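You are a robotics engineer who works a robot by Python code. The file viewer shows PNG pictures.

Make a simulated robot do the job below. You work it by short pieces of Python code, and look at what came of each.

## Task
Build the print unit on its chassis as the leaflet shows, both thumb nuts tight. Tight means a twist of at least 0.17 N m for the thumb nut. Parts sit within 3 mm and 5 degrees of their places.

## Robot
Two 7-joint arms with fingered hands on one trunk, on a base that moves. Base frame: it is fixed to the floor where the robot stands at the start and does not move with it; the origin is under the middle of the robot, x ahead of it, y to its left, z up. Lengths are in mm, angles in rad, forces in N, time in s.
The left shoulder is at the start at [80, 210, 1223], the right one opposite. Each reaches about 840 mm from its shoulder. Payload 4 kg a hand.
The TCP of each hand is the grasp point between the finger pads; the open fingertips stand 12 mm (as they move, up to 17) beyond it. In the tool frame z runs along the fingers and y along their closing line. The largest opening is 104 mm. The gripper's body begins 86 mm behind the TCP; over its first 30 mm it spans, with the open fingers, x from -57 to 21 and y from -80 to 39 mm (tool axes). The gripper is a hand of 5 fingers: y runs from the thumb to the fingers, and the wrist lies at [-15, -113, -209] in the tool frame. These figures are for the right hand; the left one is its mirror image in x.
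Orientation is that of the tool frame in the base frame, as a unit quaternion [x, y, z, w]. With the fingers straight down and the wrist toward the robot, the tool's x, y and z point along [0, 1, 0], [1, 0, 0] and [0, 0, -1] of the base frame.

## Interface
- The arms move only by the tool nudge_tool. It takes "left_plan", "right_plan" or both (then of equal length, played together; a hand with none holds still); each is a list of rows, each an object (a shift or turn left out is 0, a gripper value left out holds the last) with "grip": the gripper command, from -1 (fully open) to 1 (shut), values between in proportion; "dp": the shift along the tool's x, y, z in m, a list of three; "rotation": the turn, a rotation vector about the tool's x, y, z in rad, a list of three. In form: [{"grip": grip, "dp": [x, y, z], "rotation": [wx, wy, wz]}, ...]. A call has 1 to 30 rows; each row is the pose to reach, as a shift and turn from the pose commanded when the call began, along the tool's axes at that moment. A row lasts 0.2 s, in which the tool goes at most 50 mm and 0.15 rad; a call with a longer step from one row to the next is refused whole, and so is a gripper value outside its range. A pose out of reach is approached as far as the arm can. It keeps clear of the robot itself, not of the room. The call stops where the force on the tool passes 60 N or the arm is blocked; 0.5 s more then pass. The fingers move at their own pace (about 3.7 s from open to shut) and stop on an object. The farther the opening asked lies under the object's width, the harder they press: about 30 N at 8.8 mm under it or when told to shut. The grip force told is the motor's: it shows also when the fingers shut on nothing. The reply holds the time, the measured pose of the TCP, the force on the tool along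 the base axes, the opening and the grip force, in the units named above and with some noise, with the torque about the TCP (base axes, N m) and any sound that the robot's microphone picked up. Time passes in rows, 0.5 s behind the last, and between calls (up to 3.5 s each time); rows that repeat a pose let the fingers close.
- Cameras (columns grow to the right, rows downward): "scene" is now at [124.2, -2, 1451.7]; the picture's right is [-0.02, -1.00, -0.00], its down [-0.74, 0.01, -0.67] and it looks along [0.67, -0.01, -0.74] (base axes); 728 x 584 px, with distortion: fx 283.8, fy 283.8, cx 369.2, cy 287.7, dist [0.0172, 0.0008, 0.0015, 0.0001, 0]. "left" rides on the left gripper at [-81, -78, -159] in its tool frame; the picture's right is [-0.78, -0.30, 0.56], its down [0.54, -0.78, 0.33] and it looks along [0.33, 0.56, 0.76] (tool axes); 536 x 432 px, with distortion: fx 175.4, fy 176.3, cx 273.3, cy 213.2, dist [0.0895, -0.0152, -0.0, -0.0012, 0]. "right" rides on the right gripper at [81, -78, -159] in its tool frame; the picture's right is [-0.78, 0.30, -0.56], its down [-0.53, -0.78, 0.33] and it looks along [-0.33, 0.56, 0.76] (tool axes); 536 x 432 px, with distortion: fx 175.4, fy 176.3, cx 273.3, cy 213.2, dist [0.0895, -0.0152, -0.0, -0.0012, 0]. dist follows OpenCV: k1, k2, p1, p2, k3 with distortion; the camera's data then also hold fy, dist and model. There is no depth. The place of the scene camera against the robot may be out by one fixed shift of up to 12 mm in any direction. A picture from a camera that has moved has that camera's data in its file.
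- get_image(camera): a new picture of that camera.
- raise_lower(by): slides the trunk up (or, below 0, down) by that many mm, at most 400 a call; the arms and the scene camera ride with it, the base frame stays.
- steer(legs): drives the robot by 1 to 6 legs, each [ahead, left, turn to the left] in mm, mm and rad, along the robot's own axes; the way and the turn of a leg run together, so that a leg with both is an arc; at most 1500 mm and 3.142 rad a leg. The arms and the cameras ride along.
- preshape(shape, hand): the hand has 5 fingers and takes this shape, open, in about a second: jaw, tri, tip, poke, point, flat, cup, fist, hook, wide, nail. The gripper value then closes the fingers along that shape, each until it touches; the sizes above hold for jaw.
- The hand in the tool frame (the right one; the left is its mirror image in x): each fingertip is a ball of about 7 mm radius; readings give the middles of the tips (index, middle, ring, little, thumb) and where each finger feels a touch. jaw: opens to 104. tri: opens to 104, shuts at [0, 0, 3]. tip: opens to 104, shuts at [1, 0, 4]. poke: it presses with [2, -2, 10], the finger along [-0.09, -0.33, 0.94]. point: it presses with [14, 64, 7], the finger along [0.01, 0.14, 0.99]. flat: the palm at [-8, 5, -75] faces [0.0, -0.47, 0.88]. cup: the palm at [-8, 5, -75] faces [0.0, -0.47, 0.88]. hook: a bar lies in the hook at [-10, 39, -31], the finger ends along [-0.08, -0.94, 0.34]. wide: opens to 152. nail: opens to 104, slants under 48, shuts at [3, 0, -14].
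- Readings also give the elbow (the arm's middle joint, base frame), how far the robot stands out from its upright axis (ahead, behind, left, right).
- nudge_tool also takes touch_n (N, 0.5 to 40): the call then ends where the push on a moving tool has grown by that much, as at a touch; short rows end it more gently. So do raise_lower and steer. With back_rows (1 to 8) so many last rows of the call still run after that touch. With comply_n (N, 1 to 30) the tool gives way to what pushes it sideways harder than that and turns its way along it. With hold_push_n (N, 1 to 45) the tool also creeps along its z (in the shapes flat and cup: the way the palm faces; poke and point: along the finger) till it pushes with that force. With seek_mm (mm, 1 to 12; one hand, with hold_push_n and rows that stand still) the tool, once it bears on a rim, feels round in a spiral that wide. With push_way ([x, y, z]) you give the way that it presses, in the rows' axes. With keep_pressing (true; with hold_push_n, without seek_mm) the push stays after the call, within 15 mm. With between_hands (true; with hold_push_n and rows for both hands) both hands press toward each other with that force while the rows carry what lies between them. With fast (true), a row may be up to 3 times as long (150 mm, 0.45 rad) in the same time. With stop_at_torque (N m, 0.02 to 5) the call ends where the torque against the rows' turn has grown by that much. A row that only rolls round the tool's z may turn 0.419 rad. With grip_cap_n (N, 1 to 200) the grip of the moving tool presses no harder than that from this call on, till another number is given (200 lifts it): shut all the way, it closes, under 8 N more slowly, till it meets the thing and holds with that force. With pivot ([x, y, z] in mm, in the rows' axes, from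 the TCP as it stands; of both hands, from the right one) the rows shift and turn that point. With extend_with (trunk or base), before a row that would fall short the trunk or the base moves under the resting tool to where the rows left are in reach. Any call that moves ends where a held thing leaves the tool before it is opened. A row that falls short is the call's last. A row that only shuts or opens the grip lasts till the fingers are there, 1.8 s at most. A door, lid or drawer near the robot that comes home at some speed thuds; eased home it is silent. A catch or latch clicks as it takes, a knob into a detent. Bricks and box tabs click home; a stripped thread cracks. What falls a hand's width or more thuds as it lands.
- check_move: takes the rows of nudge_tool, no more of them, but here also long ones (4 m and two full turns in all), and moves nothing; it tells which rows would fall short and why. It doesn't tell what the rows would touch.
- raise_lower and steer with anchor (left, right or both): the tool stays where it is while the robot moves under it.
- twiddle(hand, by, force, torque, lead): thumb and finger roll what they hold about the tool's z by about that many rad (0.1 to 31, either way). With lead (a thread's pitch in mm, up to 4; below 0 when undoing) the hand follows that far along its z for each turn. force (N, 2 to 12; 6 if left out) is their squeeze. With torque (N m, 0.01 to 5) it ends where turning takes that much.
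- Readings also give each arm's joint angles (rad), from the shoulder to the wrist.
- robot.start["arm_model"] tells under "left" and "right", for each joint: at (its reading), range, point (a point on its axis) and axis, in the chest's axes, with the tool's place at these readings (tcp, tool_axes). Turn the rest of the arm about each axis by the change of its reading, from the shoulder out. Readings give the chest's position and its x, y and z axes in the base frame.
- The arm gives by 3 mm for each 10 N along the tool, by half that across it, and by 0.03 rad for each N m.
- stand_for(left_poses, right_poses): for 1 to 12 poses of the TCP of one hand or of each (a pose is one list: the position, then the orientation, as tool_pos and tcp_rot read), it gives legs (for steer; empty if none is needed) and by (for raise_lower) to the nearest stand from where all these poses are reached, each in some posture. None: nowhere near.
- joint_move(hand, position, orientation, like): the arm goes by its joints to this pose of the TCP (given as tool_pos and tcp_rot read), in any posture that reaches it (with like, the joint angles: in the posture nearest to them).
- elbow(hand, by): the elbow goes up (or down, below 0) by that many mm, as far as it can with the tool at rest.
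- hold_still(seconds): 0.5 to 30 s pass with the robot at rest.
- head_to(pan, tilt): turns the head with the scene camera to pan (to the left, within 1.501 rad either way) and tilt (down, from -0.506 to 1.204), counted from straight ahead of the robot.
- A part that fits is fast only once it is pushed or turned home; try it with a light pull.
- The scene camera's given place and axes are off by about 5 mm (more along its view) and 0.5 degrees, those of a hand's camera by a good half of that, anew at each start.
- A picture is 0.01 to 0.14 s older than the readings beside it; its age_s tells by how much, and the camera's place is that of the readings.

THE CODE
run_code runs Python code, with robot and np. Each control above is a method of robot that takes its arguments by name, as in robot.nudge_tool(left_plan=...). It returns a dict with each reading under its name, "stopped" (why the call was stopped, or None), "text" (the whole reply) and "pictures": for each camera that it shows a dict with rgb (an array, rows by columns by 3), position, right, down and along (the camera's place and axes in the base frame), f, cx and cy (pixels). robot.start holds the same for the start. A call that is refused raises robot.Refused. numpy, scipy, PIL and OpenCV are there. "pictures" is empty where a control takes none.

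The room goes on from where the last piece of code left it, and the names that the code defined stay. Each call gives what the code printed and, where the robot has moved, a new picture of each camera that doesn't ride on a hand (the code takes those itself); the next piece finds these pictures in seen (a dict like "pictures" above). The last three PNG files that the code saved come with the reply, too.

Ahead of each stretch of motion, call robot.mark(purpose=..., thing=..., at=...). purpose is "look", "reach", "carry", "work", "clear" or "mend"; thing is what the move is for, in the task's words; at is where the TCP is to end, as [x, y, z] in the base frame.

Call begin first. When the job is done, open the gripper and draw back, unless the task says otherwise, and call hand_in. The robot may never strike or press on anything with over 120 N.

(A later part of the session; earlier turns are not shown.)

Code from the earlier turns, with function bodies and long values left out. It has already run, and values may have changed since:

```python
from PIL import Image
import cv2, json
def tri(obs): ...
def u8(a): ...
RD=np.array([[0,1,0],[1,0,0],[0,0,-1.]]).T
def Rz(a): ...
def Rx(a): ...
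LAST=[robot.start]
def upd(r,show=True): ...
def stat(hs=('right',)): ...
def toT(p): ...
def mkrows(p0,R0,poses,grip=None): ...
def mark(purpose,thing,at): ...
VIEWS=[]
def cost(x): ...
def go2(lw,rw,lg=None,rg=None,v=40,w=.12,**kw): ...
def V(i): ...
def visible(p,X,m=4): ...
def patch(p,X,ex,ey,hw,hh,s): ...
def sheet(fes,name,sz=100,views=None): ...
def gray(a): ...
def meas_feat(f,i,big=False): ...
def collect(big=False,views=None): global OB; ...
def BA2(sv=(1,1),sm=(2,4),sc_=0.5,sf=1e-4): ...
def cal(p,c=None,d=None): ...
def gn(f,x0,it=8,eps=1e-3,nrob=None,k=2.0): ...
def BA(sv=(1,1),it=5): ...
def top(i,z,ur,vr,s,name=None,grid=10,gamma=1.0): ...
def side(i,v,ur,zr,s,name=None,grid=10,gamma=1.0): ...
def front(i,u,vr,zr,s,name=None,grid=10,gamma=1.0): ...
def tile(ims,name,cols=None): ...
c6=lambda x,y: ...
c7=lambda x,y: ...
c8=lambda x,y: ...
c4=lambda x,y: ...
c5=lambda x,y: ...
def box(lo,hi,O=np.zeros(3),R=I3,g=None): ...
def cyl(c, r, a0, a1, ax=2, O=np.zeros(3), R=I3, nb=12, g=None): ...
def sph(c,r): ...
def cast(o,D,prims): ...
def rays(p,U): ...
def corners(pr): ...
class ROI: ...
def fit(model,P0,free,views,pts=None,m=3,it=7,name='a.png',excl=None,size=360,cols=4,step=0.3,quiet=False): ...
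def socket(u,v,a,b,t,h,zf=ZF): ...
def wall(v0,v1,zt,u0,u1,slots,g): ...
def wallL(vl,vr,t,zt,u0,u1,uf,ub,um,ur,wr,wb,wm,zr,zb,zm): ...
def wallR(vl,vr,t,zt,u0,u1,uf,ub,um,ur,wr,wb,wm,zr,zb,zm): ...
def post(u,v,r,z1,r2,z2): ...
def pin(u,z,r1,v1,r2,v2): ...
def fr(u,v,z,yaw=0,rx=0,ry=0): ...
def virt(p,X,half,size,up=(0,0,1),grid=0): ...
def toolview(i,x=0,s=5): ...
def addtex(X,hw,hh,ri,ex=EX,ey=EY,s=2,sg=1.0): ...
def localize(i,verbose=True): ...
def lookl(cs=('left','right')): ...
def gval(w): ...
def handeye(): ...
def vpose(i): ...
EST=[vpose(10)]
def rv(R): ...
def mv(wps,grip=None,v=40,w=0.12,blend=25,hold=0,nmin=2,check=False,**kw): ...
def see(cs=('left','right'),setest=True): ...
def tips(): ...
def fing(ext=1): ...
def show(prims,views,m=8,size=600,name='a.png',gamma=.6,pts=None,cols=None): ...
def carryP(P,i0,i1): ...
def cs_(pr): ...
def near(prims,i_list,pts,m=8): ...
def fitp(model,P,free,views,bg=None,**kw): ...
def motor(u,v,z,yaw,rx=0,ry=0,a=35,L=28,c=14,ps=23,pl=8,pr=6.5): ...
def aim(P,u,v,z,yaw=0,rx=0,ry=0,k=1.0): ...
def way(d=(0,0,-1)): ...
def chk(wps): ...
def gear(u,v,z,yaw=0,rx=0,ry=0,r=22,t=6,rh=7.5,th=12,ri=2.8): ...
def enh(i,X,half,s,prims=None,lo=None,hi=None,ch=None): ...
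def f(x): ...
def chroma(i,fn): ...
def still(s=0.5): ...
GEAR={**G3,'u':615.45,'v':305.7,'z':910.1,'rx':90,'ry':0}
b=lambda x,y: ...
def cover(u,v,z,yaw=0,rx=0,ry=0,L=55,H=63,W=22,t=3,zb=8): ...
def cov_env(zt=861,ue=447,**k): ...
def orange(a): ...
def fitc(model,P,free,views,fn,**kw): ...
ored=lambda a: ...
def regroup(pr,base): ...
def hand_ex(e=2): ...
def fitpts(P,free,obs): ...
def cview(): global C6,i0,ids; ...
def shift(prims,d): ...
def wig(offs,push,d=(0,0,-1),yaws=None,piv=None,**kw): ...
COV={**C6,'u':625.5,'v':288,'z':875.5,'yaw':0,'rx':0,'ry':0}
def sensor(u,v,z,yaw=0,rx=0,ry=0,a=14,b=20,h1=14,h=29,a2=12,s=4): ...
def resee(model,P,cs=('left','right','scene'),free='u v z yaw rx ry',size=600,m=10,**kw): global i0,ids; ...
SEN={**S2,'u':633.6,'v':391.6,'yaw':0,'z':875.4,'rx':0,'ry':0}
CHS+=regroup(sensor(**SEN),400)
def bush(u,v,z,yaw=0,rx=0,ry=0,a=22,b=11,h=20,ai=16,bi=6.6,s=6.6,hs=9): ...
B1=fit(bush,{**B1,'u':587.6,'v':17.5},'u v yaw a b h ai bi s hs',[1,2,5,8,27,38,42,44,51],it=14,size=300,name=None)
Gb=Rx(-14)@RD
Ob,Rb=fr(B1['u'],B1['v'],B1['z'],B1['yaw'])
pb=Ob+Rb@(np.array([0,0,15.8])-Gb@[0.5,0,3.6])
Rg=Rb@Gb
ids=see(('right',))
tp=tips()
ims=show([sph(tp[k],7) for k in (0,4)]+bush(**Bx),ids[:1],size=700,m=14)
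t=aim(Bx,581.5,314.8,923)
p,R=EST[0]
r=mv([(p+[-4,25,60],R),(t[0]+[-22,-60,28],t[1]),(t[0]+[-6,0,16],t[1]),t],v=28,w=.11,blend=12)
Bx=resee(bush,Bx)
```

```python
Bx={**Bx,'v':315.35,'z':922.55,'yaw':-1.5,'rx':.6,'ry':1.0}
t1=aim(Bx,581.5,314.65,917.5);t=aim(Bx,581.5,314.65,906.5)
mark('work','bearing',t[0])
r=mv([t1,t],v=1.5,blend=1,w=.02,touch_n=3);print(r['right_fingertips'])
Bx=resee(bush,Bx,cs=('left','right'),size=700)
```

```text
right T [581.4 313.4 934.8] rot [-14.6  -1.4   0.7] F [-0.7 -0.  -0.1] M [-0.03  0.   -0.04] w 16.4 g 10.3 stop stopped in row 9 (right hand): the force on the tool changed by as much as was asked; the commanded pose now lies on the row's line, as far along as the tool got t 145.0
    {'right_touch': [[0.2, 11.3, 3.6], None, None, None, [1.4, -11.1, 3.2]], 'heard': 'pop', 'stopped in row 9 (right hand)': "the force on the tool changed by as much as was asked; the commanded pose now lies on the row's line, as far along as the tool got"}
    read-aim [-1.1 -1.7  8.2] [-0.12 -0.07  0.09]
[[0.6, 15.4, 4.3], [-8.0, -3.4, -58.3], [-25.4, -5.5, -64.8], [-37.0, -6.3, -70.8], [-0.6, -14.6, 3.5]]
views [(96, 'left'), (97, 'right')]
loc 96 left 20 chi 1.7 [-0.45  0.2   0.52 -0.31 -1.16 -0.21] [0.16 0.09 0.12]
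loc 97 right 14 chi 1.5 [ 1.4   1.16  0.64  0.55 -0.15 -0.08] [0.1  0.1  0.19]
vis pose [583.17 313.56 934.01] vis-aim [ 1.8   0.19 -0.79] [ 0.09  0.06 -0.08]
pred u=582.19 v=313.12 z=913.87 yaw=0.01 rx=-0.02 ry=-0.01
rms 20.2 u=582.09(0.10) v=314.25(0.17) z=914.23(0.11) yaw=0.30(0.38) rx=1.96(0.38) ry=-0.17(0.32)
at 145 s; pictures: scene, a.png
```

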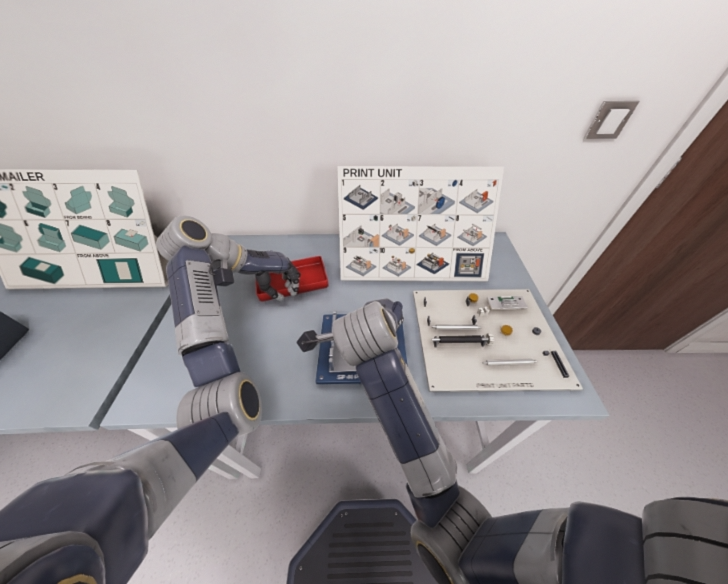

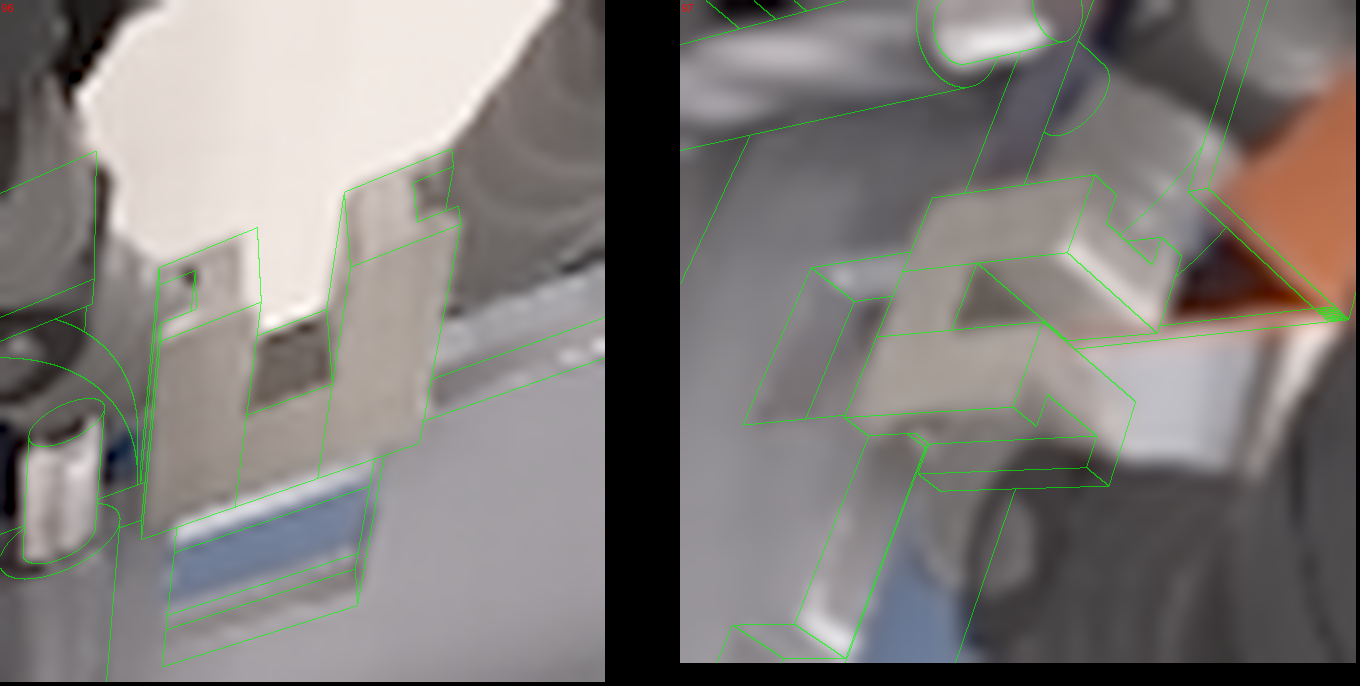

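```python
import inspect
print(LAST[0]['text'])
ids=see(['scene','left','right']);print(ids,EST[0][0],Bx,COV)
ims=[Image.fromarray(u8(np.asarray(V(i)['rgb']))) for i in ids]
tile(ims,'a.png',2)
X=np.array([600,300,915.])
tile([enh(i,X,35,9,None) for i in ids[1:]],'b.png')
tile([enh(i,X,35,9,cover(**COV)+bush(**Bx)) for i in ids[1:]],'c.png')
```

```text
clock: 145.0
left_tool_pos: [791.9, 414.9, 936.1]
left_tcp_rot: [0.977, 0.202, -0.044, 0.055]
left_wrist_force: [0.5, -0.1, -1.0]
left_moment: [0.01, 0.02, 0.02]
left_width: 16.0
left_grip_force: 0.1
left_shape: jaw
left_fingertips: [[-5.7, 14.4, 4.0], [11.3, 15.3, 4.0], [27.2, 15.6, 0.5], [43.2, 18.0, -11.8], [0.4, -14.5, 3.1]]
left_joint angles: [0.077, 0.808, 0.281, 1.178, 0.545, -1.794, -1.086]
left_elbow: [509.0, 490.7, 1003.1]
right_tool_pos: [625.6, 211.7, 934.8]
right_tcp_rot: [0.754, 0.645, -0.089, 0.091]
right_wrist_force: [-0.7, 0.1, -0.1]
right_moment: [-0.03, 0.01, -0.04]
right_width: 16.4
right_grip_force: 10.3
right_shape: tip
right_fingertips: [[0.6, 15.4, 4.3], [-8.0, -3.4, -58.3], [-25.4, -5.5, -64.8], [-37.0, -6.3, -70.8], [-0.6, -14.6, 3.5]]
right_touch: [[0.2, 11.3, 3.6], -, -, -, [1.4, -11.1, 3.2]]
right_joint angles: [-1.007, 0.421, 0.374, 1.836, -0.705, -1.689, 0.255]
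right_elbow: [301.2, 182.1, 943.3]
right joints allow a turn about the tool's z of: [2.793, -1.396]
trunk travel left (down, up): [-598.0, 242.0]
robot x, y, heading: [189.7, 319.0, -0.162]
stands out: [647.0, 270.0, 375.0, 298.0]
chest position: [195.3, 320.2, 1222.8]
chest axes: [[0.9872, -0.1593, -0.0025], [0.1593, 0.9872, -0.0007], [0.0026, 0.0003, 1.0]]
head pan, tilt: [-0.016, 0.831]
heard: pop
stopped in row 9 (right hand): the force on the tool changed by as much as was asked; the commanded pose now lies on the row's line, as far along as the tool got
views [(98, 'scene'), (99, 'left'), (100, 'right')]
loc 98 scene 19 chi 0.5 [ 0.21  0.38 -0.03 -0.13  0.09 -0.26] [0.36 0.44 0.4 ]
loc 99 left 20 chi 1.8 [-0.46  0.2   0.52 -0.32 -1.16 -0.19] [0.16 0.09 0.12]
loc 100 right 14 chi 1.5 [ 1.4   1.16  0.65  0.54 -0.14 -0.08] [0.1  0.1  0.19]
vis pose [583.17 313.56 934.02] vis-aim [-0.  0.  0.] [-0.  0. -0.]
[98, 99, 100] [583.173 313.56  934.019] {'u': 582.0910659340966, 'v': 314.24571450772845, 'z': 914.2339027461702, 'yaw': 0.30271555607638595, 'rx': 1.9580174036228897, 'ry': -0.17125557931597118, 'a': 21.984318419045103, 'b': 13.044492397173206, 'h': 19.797702841998806, 'ai': 16.291218420052072, 'bi': 6.797659606916533, 's': 6.548885278649131, 'hs': 9.240251624140717} {'u': 625.5, 'v': 288, 'z': 875.5, 'yaw': 0, 'rx': 0, 'ry': 0, 'L': 54, 'H': 61, 'W': 22.3, 't': 2.4, 'zb': 9}
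at 145 s; pictures: a.png, b.png, c.png
```

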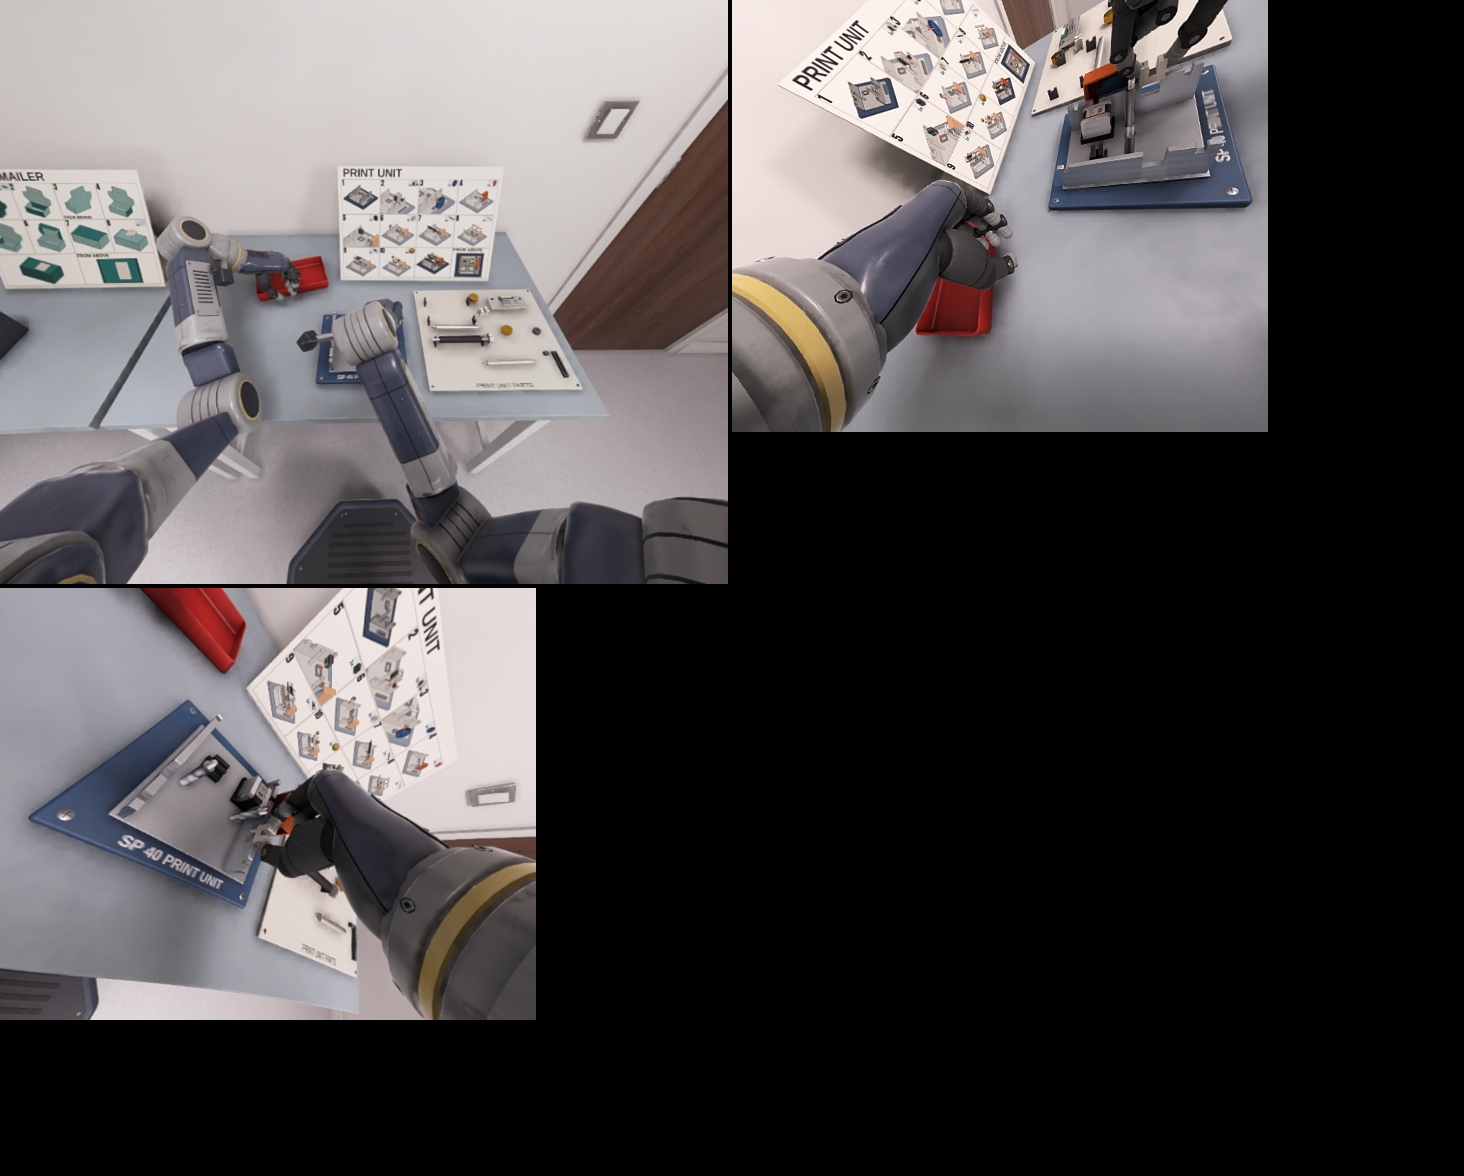

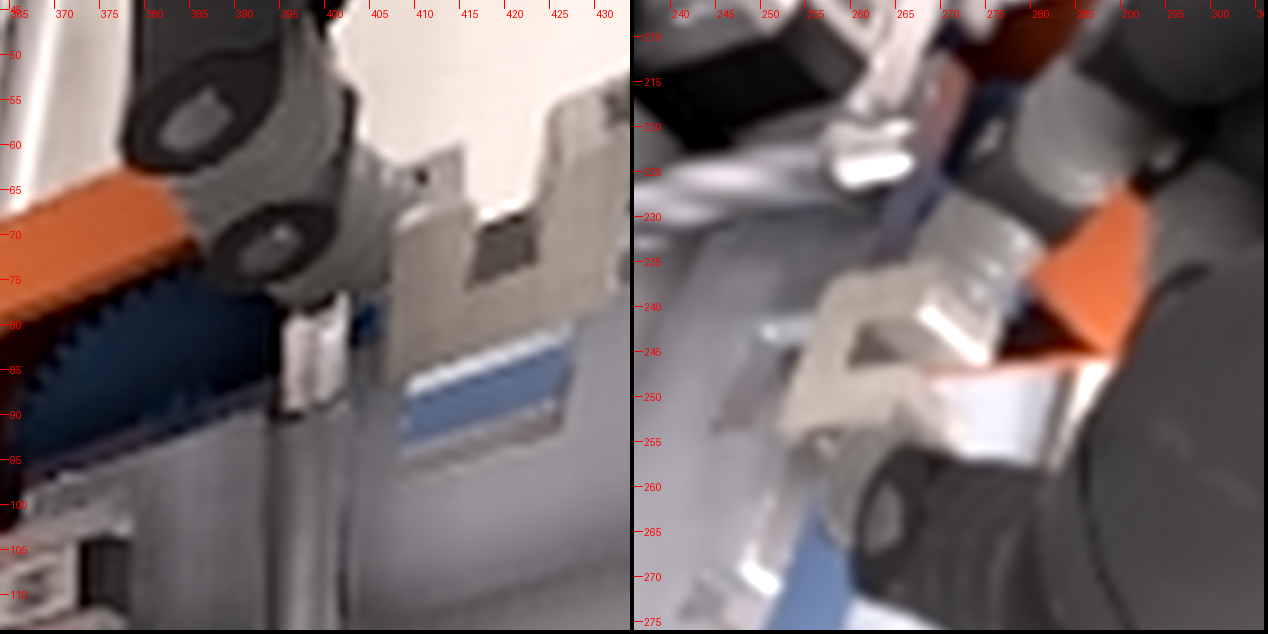

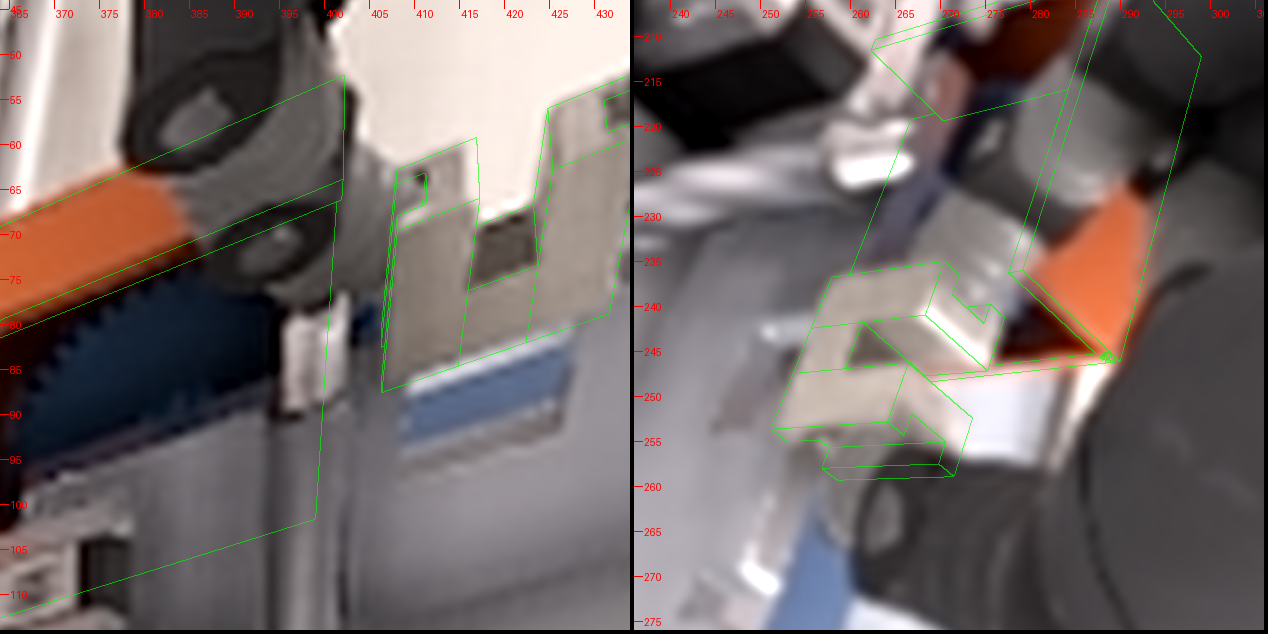

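```python
L=[i for i in range(70,101) if VIEWS[i]['cam']=='left'];print(L)
X=np.array([640,300,915.])
tile([enh(i,X,25,10,cover(**COV),lo=0,hi=220) for i in L[-6:]],'b.png',3)
for i in L[-6:]:
    P=fitp(cover,COV,'z',[i],bg=[],pts=np.array([[625,286,937],[655,286,937],[655,310,937],[625,310,930],[655,310,915]]),name=None)
```

```text
[72, 75, 77, 79, 82, 84, 86, 88, 93, 96, 99]
rms 13.1 z=870.51(0.32)
rms 14.7 z=871.26(0.37)
rms 13.2 z=875.50(0.05)
rms 30.8 z=875.71(0.07)
rms 32.1 z=875.98(0.07)
rms 32.3 z=875.97(0.07)
at 145 s; pictures: b.png
```

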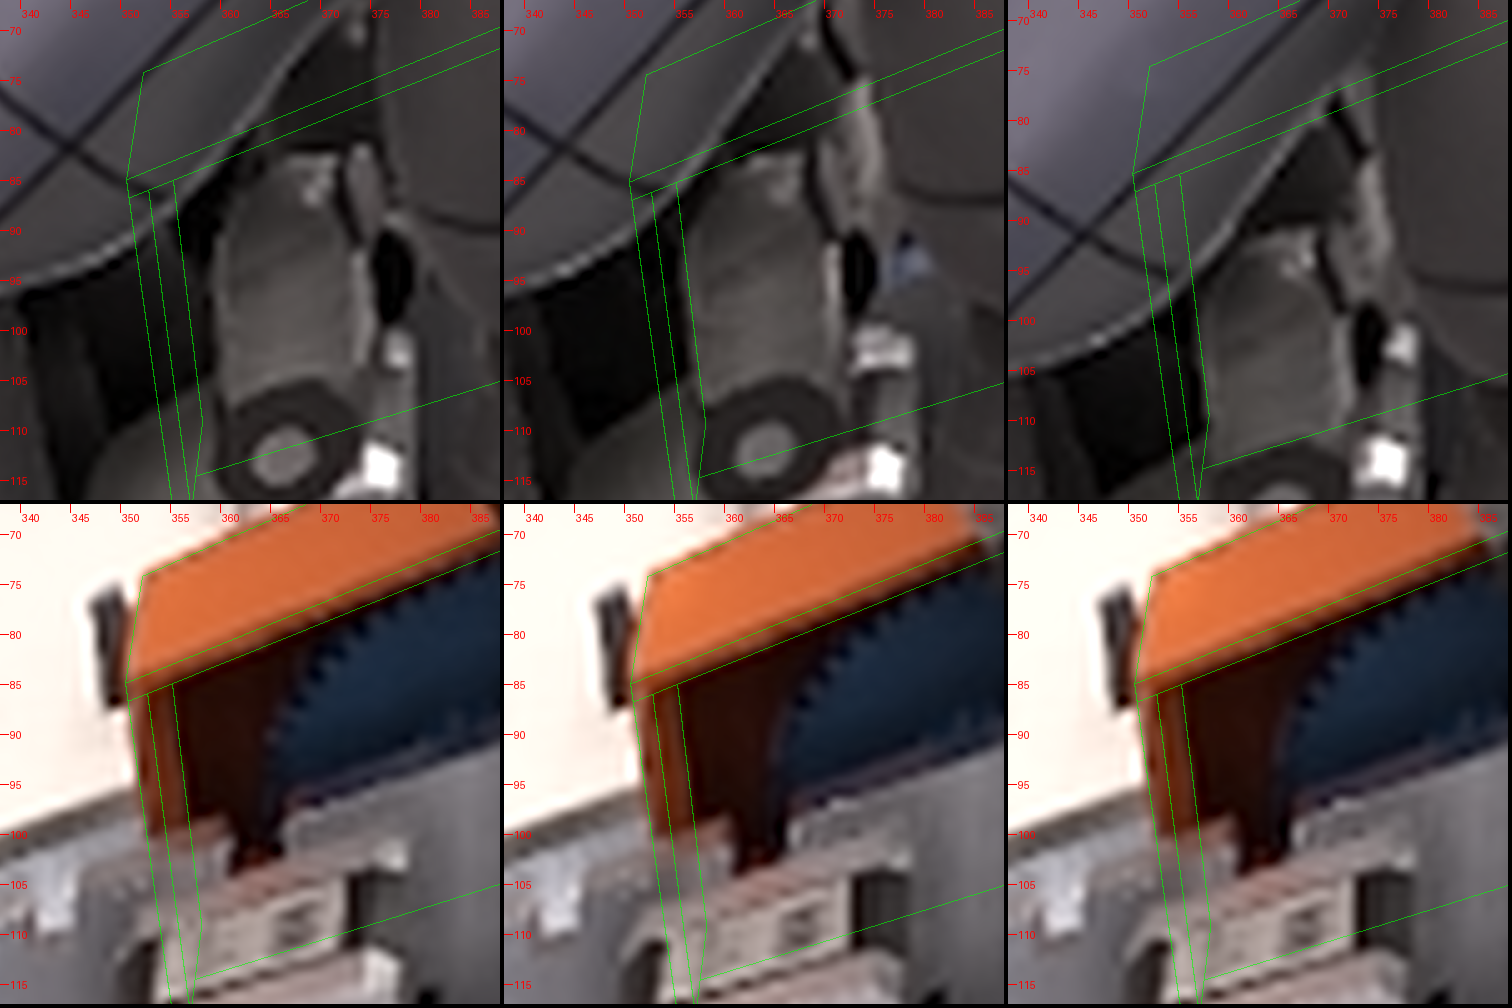

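```python
X=np.array([622,305,912.])
a=[enh(i,X,32,10,None,lo=0,hi=120) for i in (93,99)]
tile(a,'b.png')
a=[enh(i,X,32,10,gear(**GEAR),lo=0,hi=120) for i in (93,99)]
tile(a,'c.png')
print(GEAR,[ (i,VIEWS[i]['cam']) for i in range(60,101)])
print(V(93)['position'],V(99)['position'])
print(tips())
```

```text
{'u': 615.45, 'v': 305.7, 'z': 910.1, 'yaw': np.float64(-0.2527351540995639), 'rx': 90, 'ry': 0, 'r': 22.3, 't': 8, 'rh': 7.952133276708458, 'th': 15, 'ri': 2.7} [(60, 'right'), (61, 'scene'), (62, 'right'), (63, 'scene'), (64, 'right'), (65, 'scene'), (66, 'right'), (67, 'scene'), (68, 'right'), (69, 'scene'), (70, 'right'), (71, 'scene'), (72, 'left'), (73, 'right'), (74, 'scene'), (75, 'left'), (76, 'right'), (77, 'left'), (78, 'right'), (79, 'left'), (80, 'right'), (81, 'scene'), (82, 'left'), (83, 'right'), (84, 'left'), (85, 'right'), (86, 'left'), (87, 'right'), (88, 'left'), (89, 'right'), (90, 'right'), (91, 'scene'), (92, 'right'), (93, 'left'), (94, 'right'), (95, 'scene'), (96, 'left'), (97, 'right'), (98, 'scene'), (99, 'left'), (100, 'right')]
[ 605.655  584.359 1094.595] [ 605.911  583.82  1094.586]
[[ 598.667  313.284  930.037]
 [ 578.426  320.316  992.383]
 [ 576.312  305.061 1002.977]
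 [ 575.462  295.315 1011.666]
 [ 568.668  311.901  930.468]]
at 145 s; pictures: b.png, c.png
```

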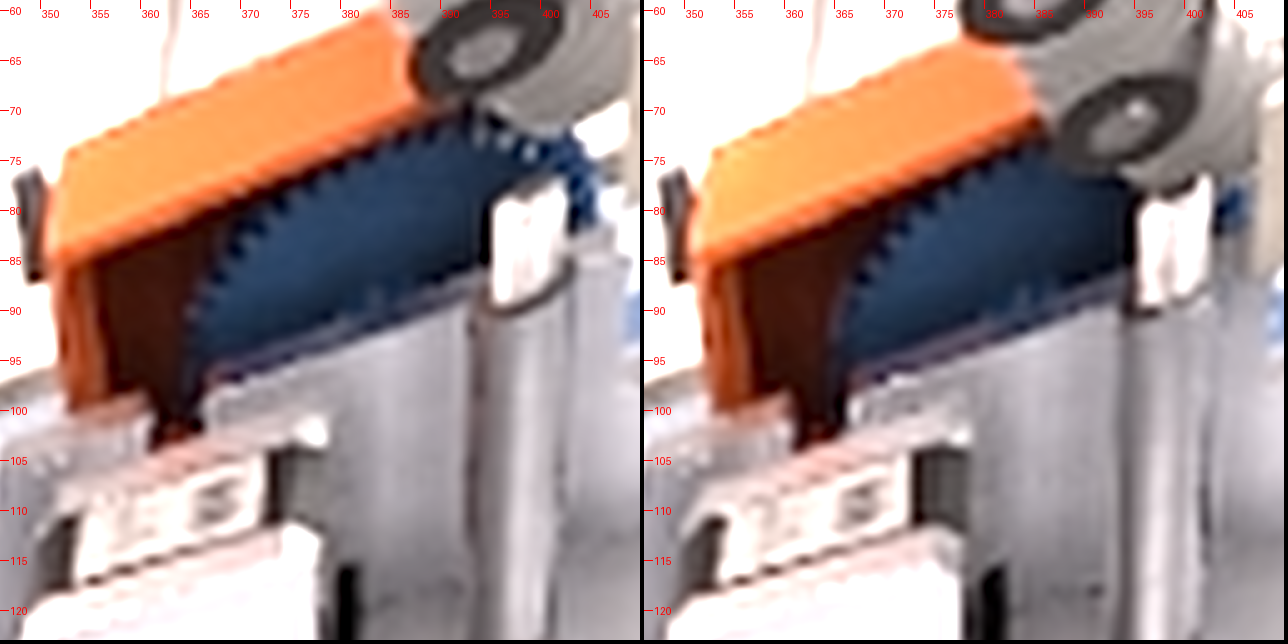

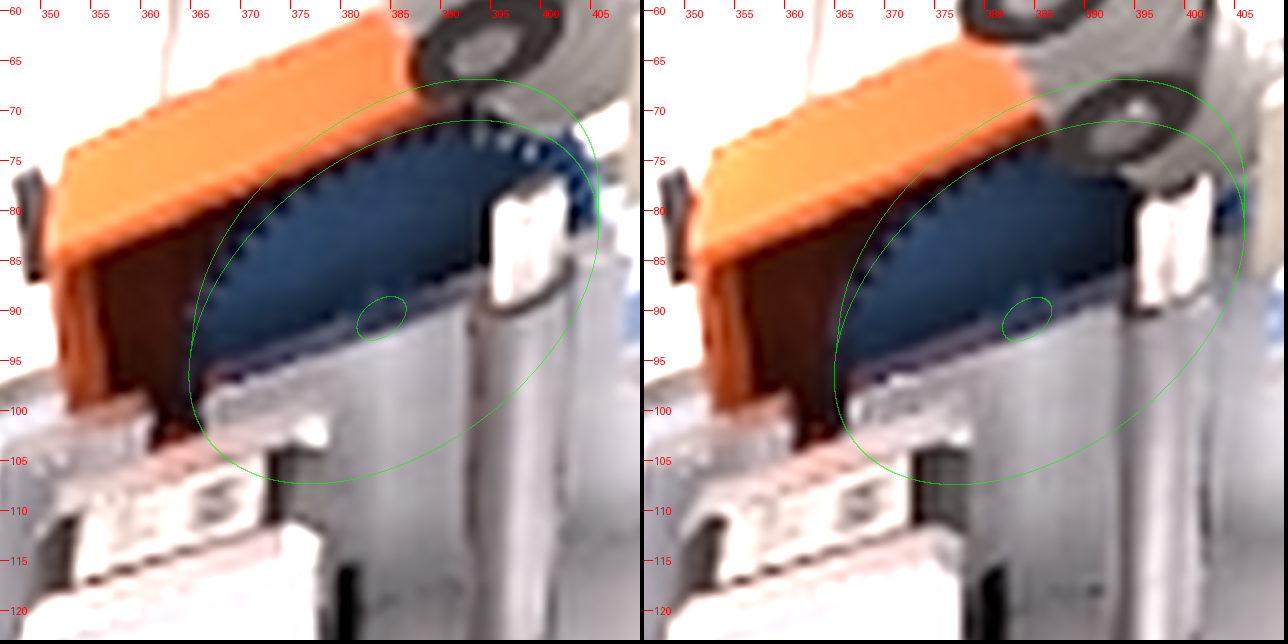

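```python
def reg(i,j,bx):
    x0,y0,x1,y1=bx
    A=cv2.GaussianBlur(np.asarray(V(i)['rgb'],np.float32),(0,0),.7);Bm=cv2.GaussianBlur(np.asarray(V(j)['rgb'],np.float32),(0,0),.7)
    from scipy.optimize import least_squares
    from scipy.ndimage import map_coordinates
    yy,xx=np.mgrid[y0:y1,x0:x1]
    def f(p): return np.concatenate([(map_coordinates(Bm[...,c],[yy+p[1],xx+p[0]],order=3)*p[2]-A[y0:y1,x0:x1,c]).ravel() for c in range(3)])
    r=least_squares(f,[0.01,0.01,1],diff_step=None,x_scale=[1,1,.01],jac='3-point',loss='soft_l1',f_scale=8) if 0 else None
    p=np.array([0,0,1.])
    for it in range(8):
        r=f(p);J=np.array([(f(p+e*.02)-f(p-e*.02))/.04 for e in np.eye(3)]).T;p=p-np.linalg.lstsq(J,r,rcond=None)[0]
    return p.round(2)
for nm,bx in dict(cover=(349,66,372,86),coverback=(347,88,358,98),leaflet=(250,40,295,100),wall=(330,150,420,190),motor=(350,108,380,140),traycorner=(300,85,335,115),sensor=(355,140,385,158)).items():
    print(nm,reg(93,99,bx),reg(96,99,bx))
print(tri([(V(99),np.array([394.5,70.5])),(V(100),np.array([275,221.5]))]))
p,R=EST[0];X=tri([(V(99),np.array([394.5,70.5])),(V(100),np.array([275,221.5]))])[0];print(R.T@(X-p))
X=np.array([605,305,925.])
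tile([enh(i,X,35,9,None) for i in (94,100)],'b.png')
```

```text
cover [0.08 0.   0.97] [0.   0.   0.99]
coverback [ 0.19 -0.01  0.97] [-0.   -0.    0.99]
leaflet [-0.04 -0.03  0.98] [0.   0.   0.99]
wall [0.19 0.23 0.96] [0.   0.   0.99]
motor [-0.05  0.26  1.  ] [0.   0.   0.99]
traycorner [0.03 0.04 0.98] [ 0.   -0.    0.99]
sensor [0.18 0.19 0.95] [0.   0.   0.99]
(array([605.117, 326.855, 942.553]), [array([0.2, 0.3]), array([ 0.4, -0.1])])
[ 10.561  22.306 -11.047]
at 145 s; pictures: b.png
```

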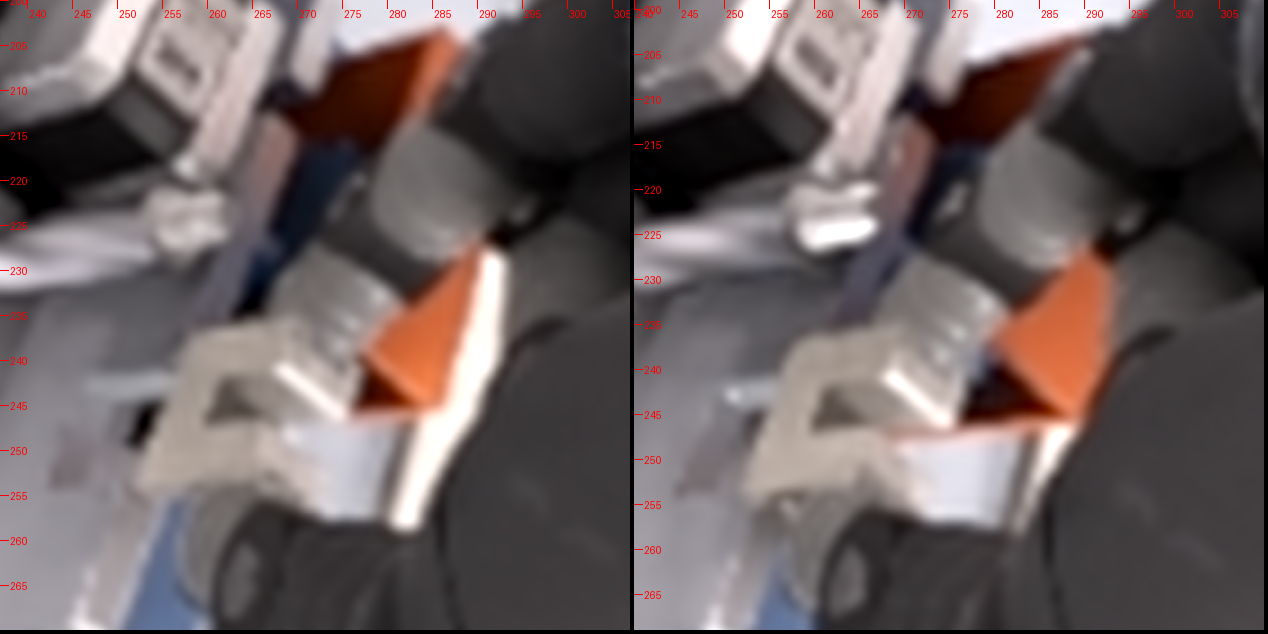

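```python
tile([enh(i,np.array([598,300,930.]),22,14,cover(**COV)) for i in (94,100)],'b.png')
Bx=fitp(bush,Bx,'u v z yaw rx ry',[96,97,99,100],excl=hand_ex(1.5),m=3,name=None,it=10)
tile([enh(i,np.array([582,314,917.]),20,15,bush(**Bx)+CHS) for i in (99,100)],'c.png')
i0=100
```

```text
rms 20.7 u=582.09(0.07) v=314.25(0.13) z=914.23(0.08) yaw=0.30(0.28) rx=1.96(0.28) ry=-0.17(0.24)
at 145 s; pictures: b.png, c.png
```

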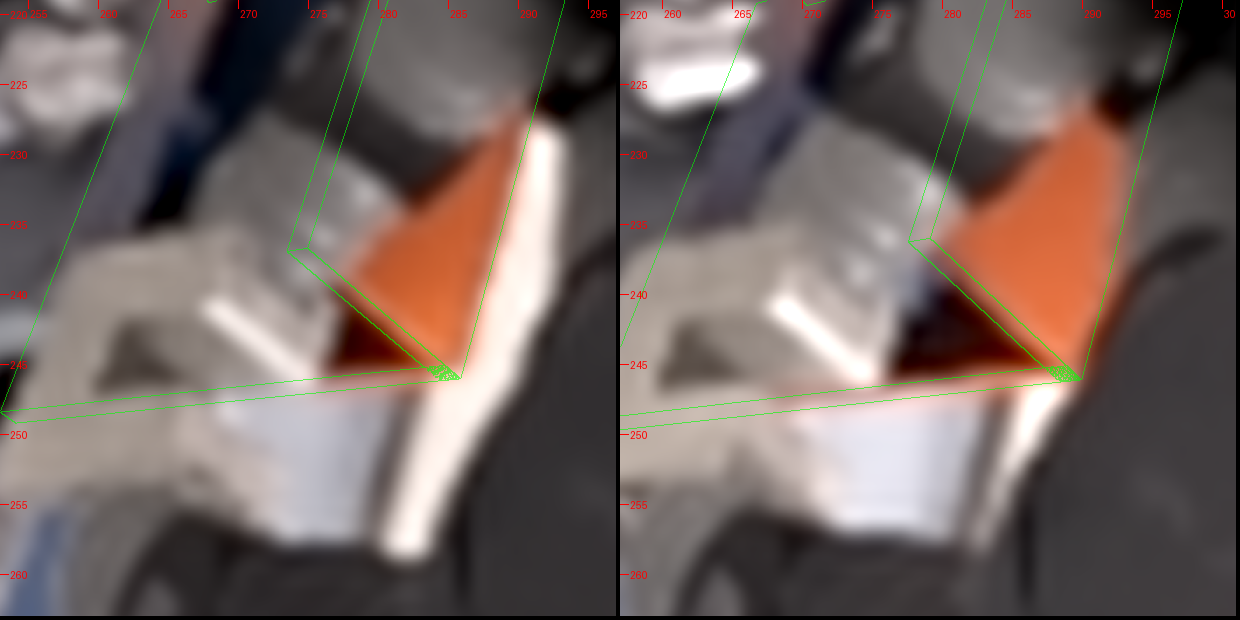

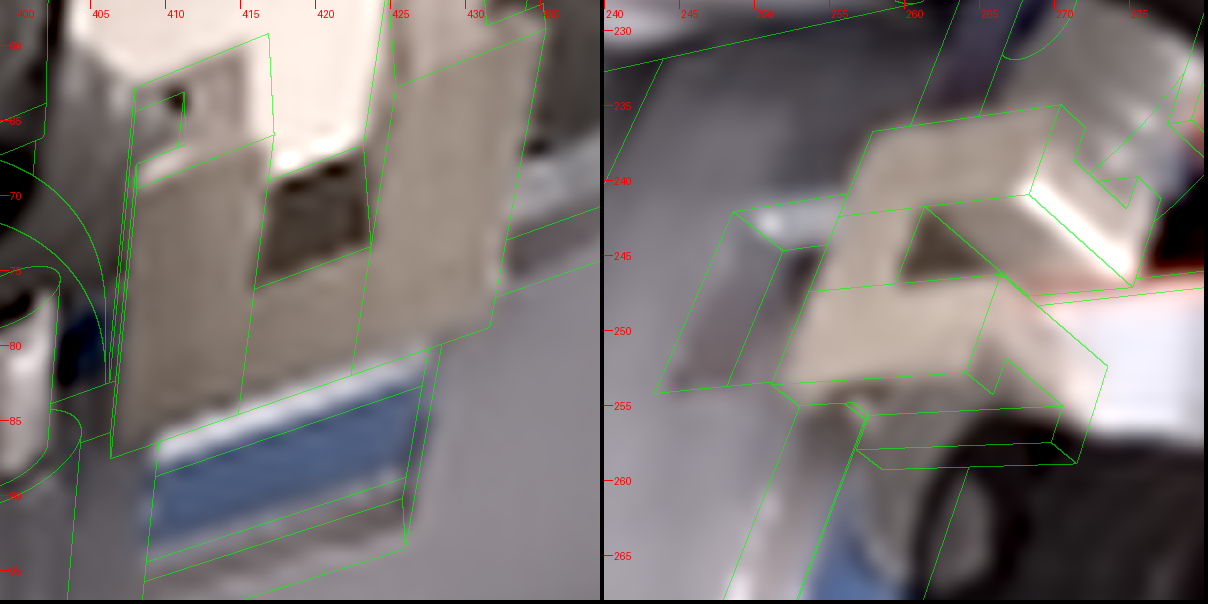

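```python
p1,R1=aim(Bx,581.65,314.95,914.7,0,0,0);p2,R2=aim(Bx,581.65,314.95,907.5,0,0,0)
mark('carry','bearing',p2)
r=mv([(p1,R1),(p2,R2)],v=1.5,blend=0.3,touch_n=4)
Bx=resee(bush,Bx,('left','right'))
tile([enh(i,np.array([582,314,914.]),20,15,bush(**Bx)+CHS) for i in ids],'c.png')
```

```text
right T [582.2 313.6 929.5] rot [-16.4  -1.2   0.4] F [-0.   0.2  1.8] M [-0.    0.02 -0.04] w 18.1 g 7.9 stop stopped in row 8 (right hand): the force on the tool changed by as much as was asked; the commanded pose now lies on the row's line, as far along as the tool got t 147.3
    {'right_touch': [[0.6, 10.2, 3.3], None, None, None, [0.9, -12.7, 3.4]], 'stopped in row 8 (right hand)': "the force on the tool changed by as much as was asked; the commanded pose now lies on the row's line, as far along as the tool got"}
    read-aim [-0.6 -1.3  2.2] [ 0.04 -0.12 -0.01]
views [(101, 'left'), (102, 'right')]
loc 101 left 19 chi 1.0 [-0.67  0.37  0.74 -0.28 -1.31 -0.32] [0.16 0.09 0.12]
loc 102 right 13 chi 1.9 [ 1.27 -0.07 -0.16  0.63  0.43 -0.08] [0.1  0.11 0.19]
vis pose [582.83 314.56 928.4 ] vis-aim [ 0.59  0.95 -1.1 ] [-0.01  0.05 -0.23]
pred u=581.71 v=314.59 z=908.60 yaw=-0.24 rx=0.03 ry=-0.07
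rms 19.6 u=582.86(0.15) v=312.34(0.28) z=908.45(0.16) yaw=0.36(0.46) rx=-4.48(0.40) ry=-1.79(0.42)
at 147 s; pictures: scene, a.png, c.png
```

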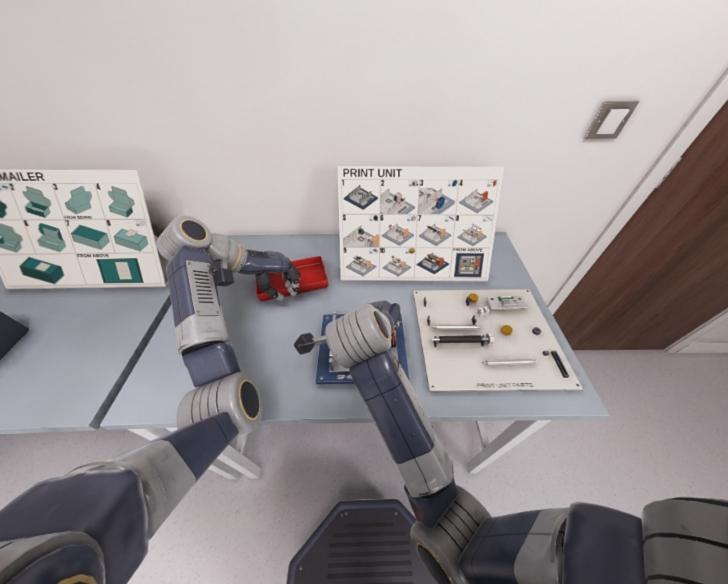

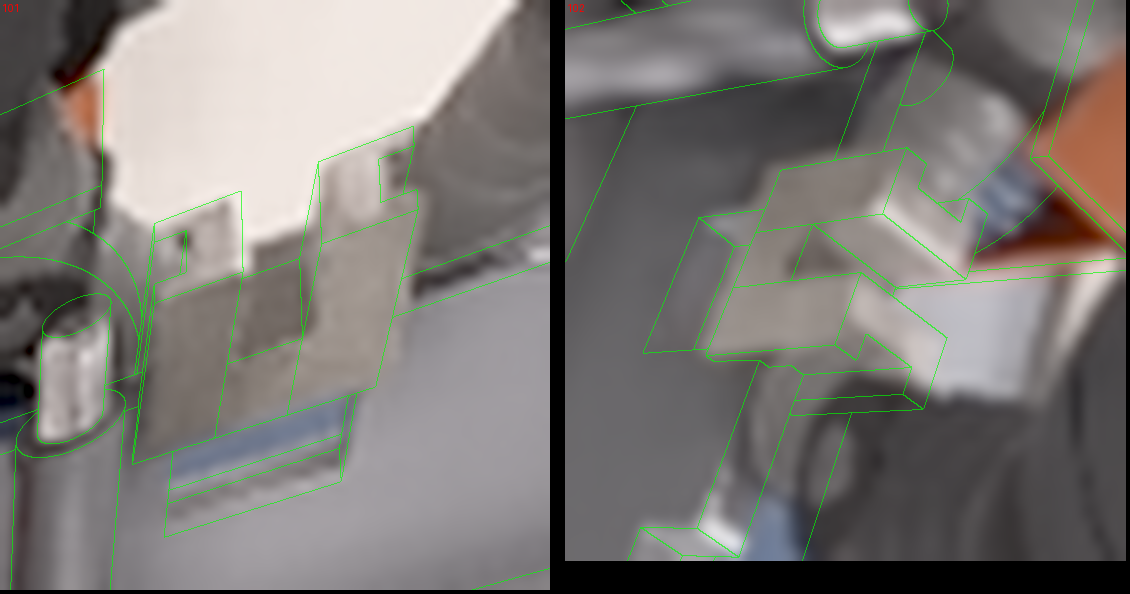

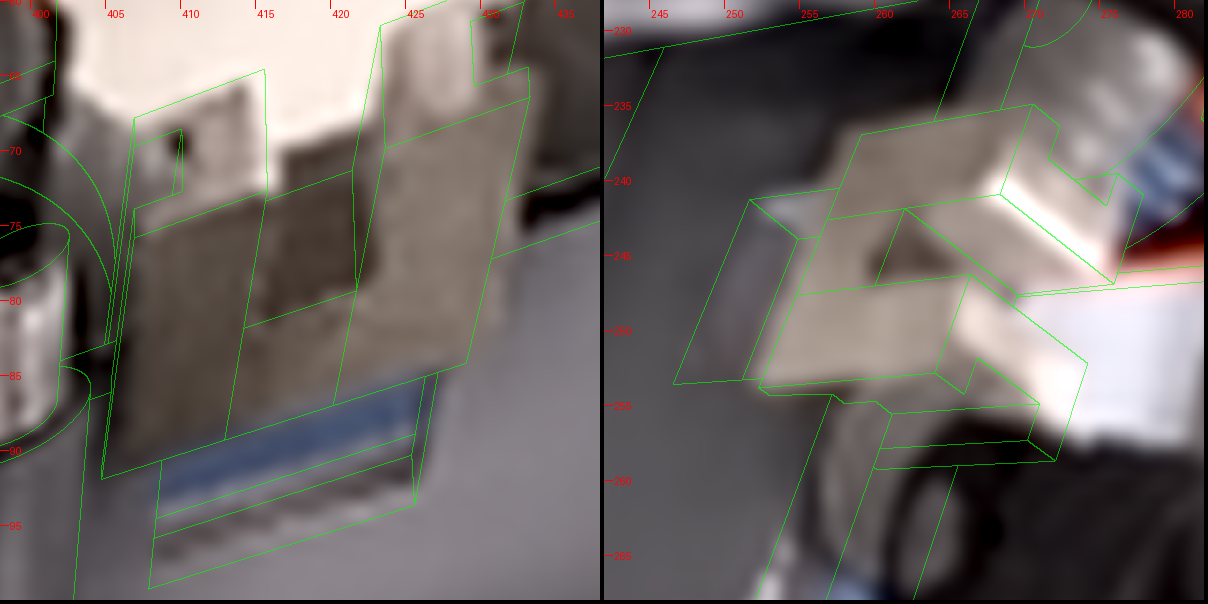

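```python
Bx.update(u=581.5,v=314.6,z=908.6,yaw=0,rx=0,ry=0)
tile([enh(i,np.array([582,314,914.]),20,15,bush(**Bx)+CHS) for i in ids],'c.png')
print(tips(),LAST[0]['right_fingertips'])
tile([enh(i,np.array([582,314,930.]),50,6,None) for i in ids],'b.png')
```

```text
[[ 597.077  315.372  925.85 ]
 [ 579.666  323.648  986.548]
 [ 576.033  308.455  997.615]
 [ 575.109  299.016 1006.629]
 [ 568.302  312.925  924.931]] [[1.5, 14.2, 2.5], [-7.7, -2.0, -58.4], [-25.4, -5.5, -64.8], [-37.0, -6.3, -70.8], [-0.6, -14.6, 3.5]]
at 147 s; pictures: c.png, b.png
```

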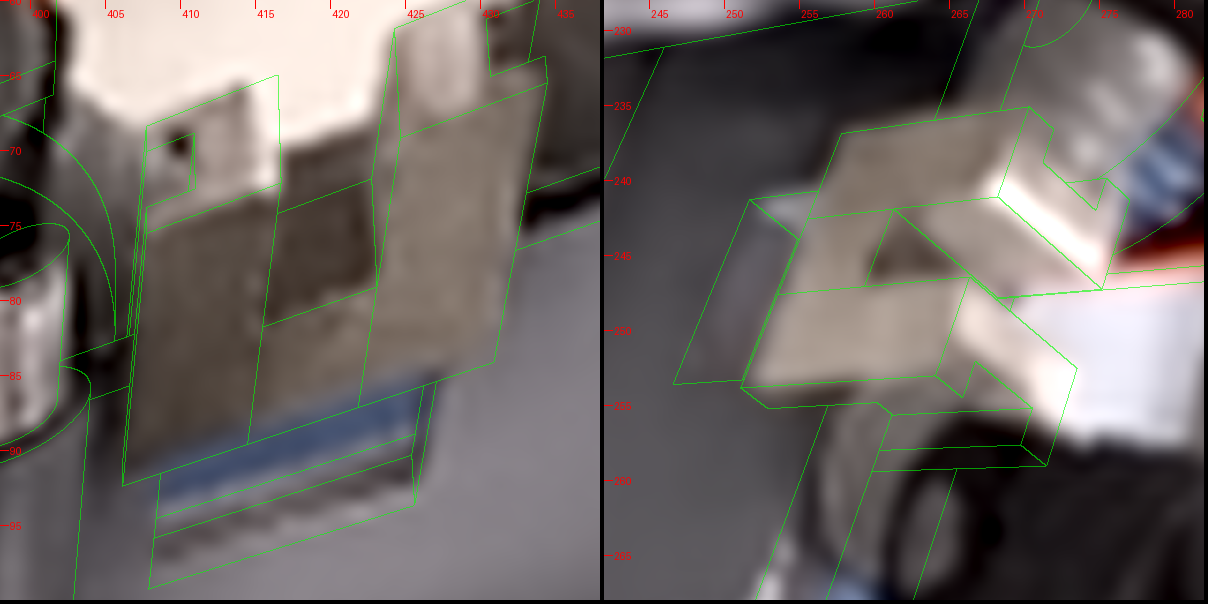

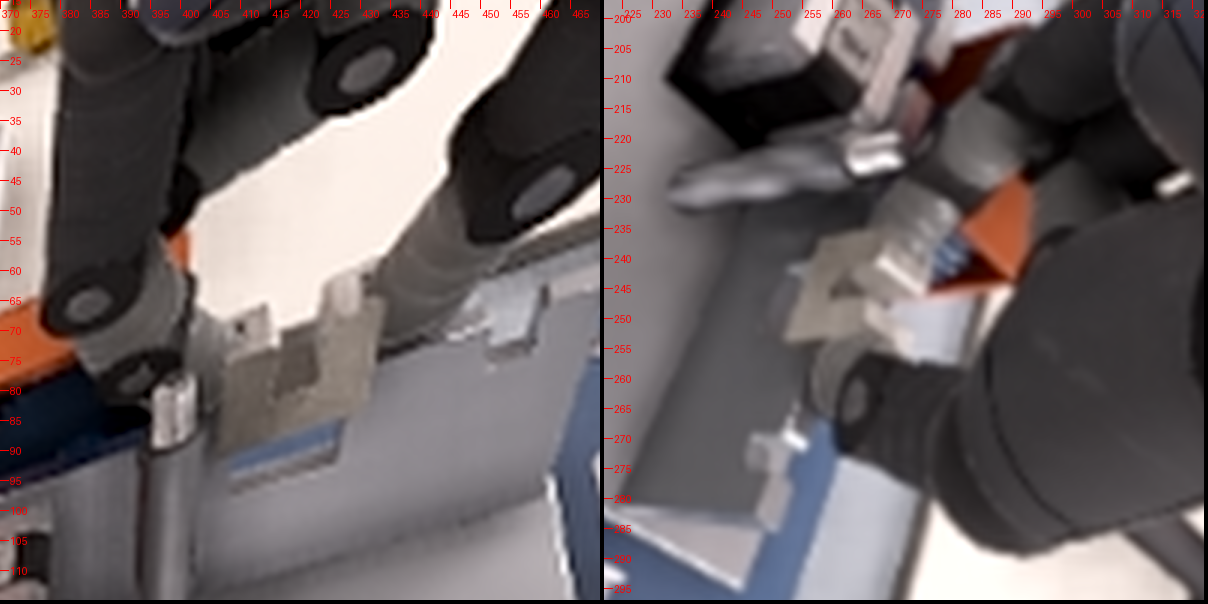

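```python
p0,R0=EST[0];p1=p0+[0,6.5,20]
mark('clear','bearing',p1)
ps=[(p0,R0)]+[(p0+(p1-p0)*t,R0) for t in (.15,.4,.7,1)]
r=upd(robot.nudge_tool(right_plan=mkrows(p0,R0,ps,gval(27))),False);stat();EST[0]=ps[-1]
ids=see(('left','right'))
tile([enh(i,np.array([582,314,914.]),25,12,bush(**{**Bx,'z':896.6})+CHS) for i in ids],'c.png')
tile([enh(i,np.array([582,314,930.]),50,6,None) for i in ids],'b.png')
for nm,bx in dict(cover=(349,66,372,86),coverback=(347,88,358,98),wall=(330,150,420,190),motor=(350,108,380,140)).items():
    print(nm,reg(93,ids[0],bx),reg(99,ids[0],bx))
```

```text
right T [582.6 321.8 948.9] rot [-16.4  -1.2   0.4] F [-0.  -0.4 -0.2] M [ 0.01  0.01 -0.01] w 28.0 g 0.1 stop None t 149.4
    {"right joints allow a turn about the tool's z of": [2.618, -1.222], 'heard': 'snap'}
views [(103, 'left'), (104, 'right')]
loc 103 left 19 chi 0.9 [-0.76  0.36  0.8  -0.32 -1.29 -0.03] [0.16 0.09 0.12]
loc 104 right 14 chi 1.7 [ 0.27  0.29 -1.78  1.89  0.71 -1.67] [0.11 0.12 0.2 ]
vis pose [582.74 321.34 948.08] vis-aim [-0.09  0.28 -0.32] [-0.02 -0.04  0.03]
cover [0.18 0.31 0.97] [0.1  0.31 1.  ]
coverback [0.11 0.02 1.  ] [-0.08  0.03  1.03]
wall [0.16 0.2  1.11] [-0.03 -0.02  1.16]
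motor [ 0.06 -0.2   1.14] [ 0.11 -0.5   1.12]
at 149 s; pictures: scene, c.png, b.png
```

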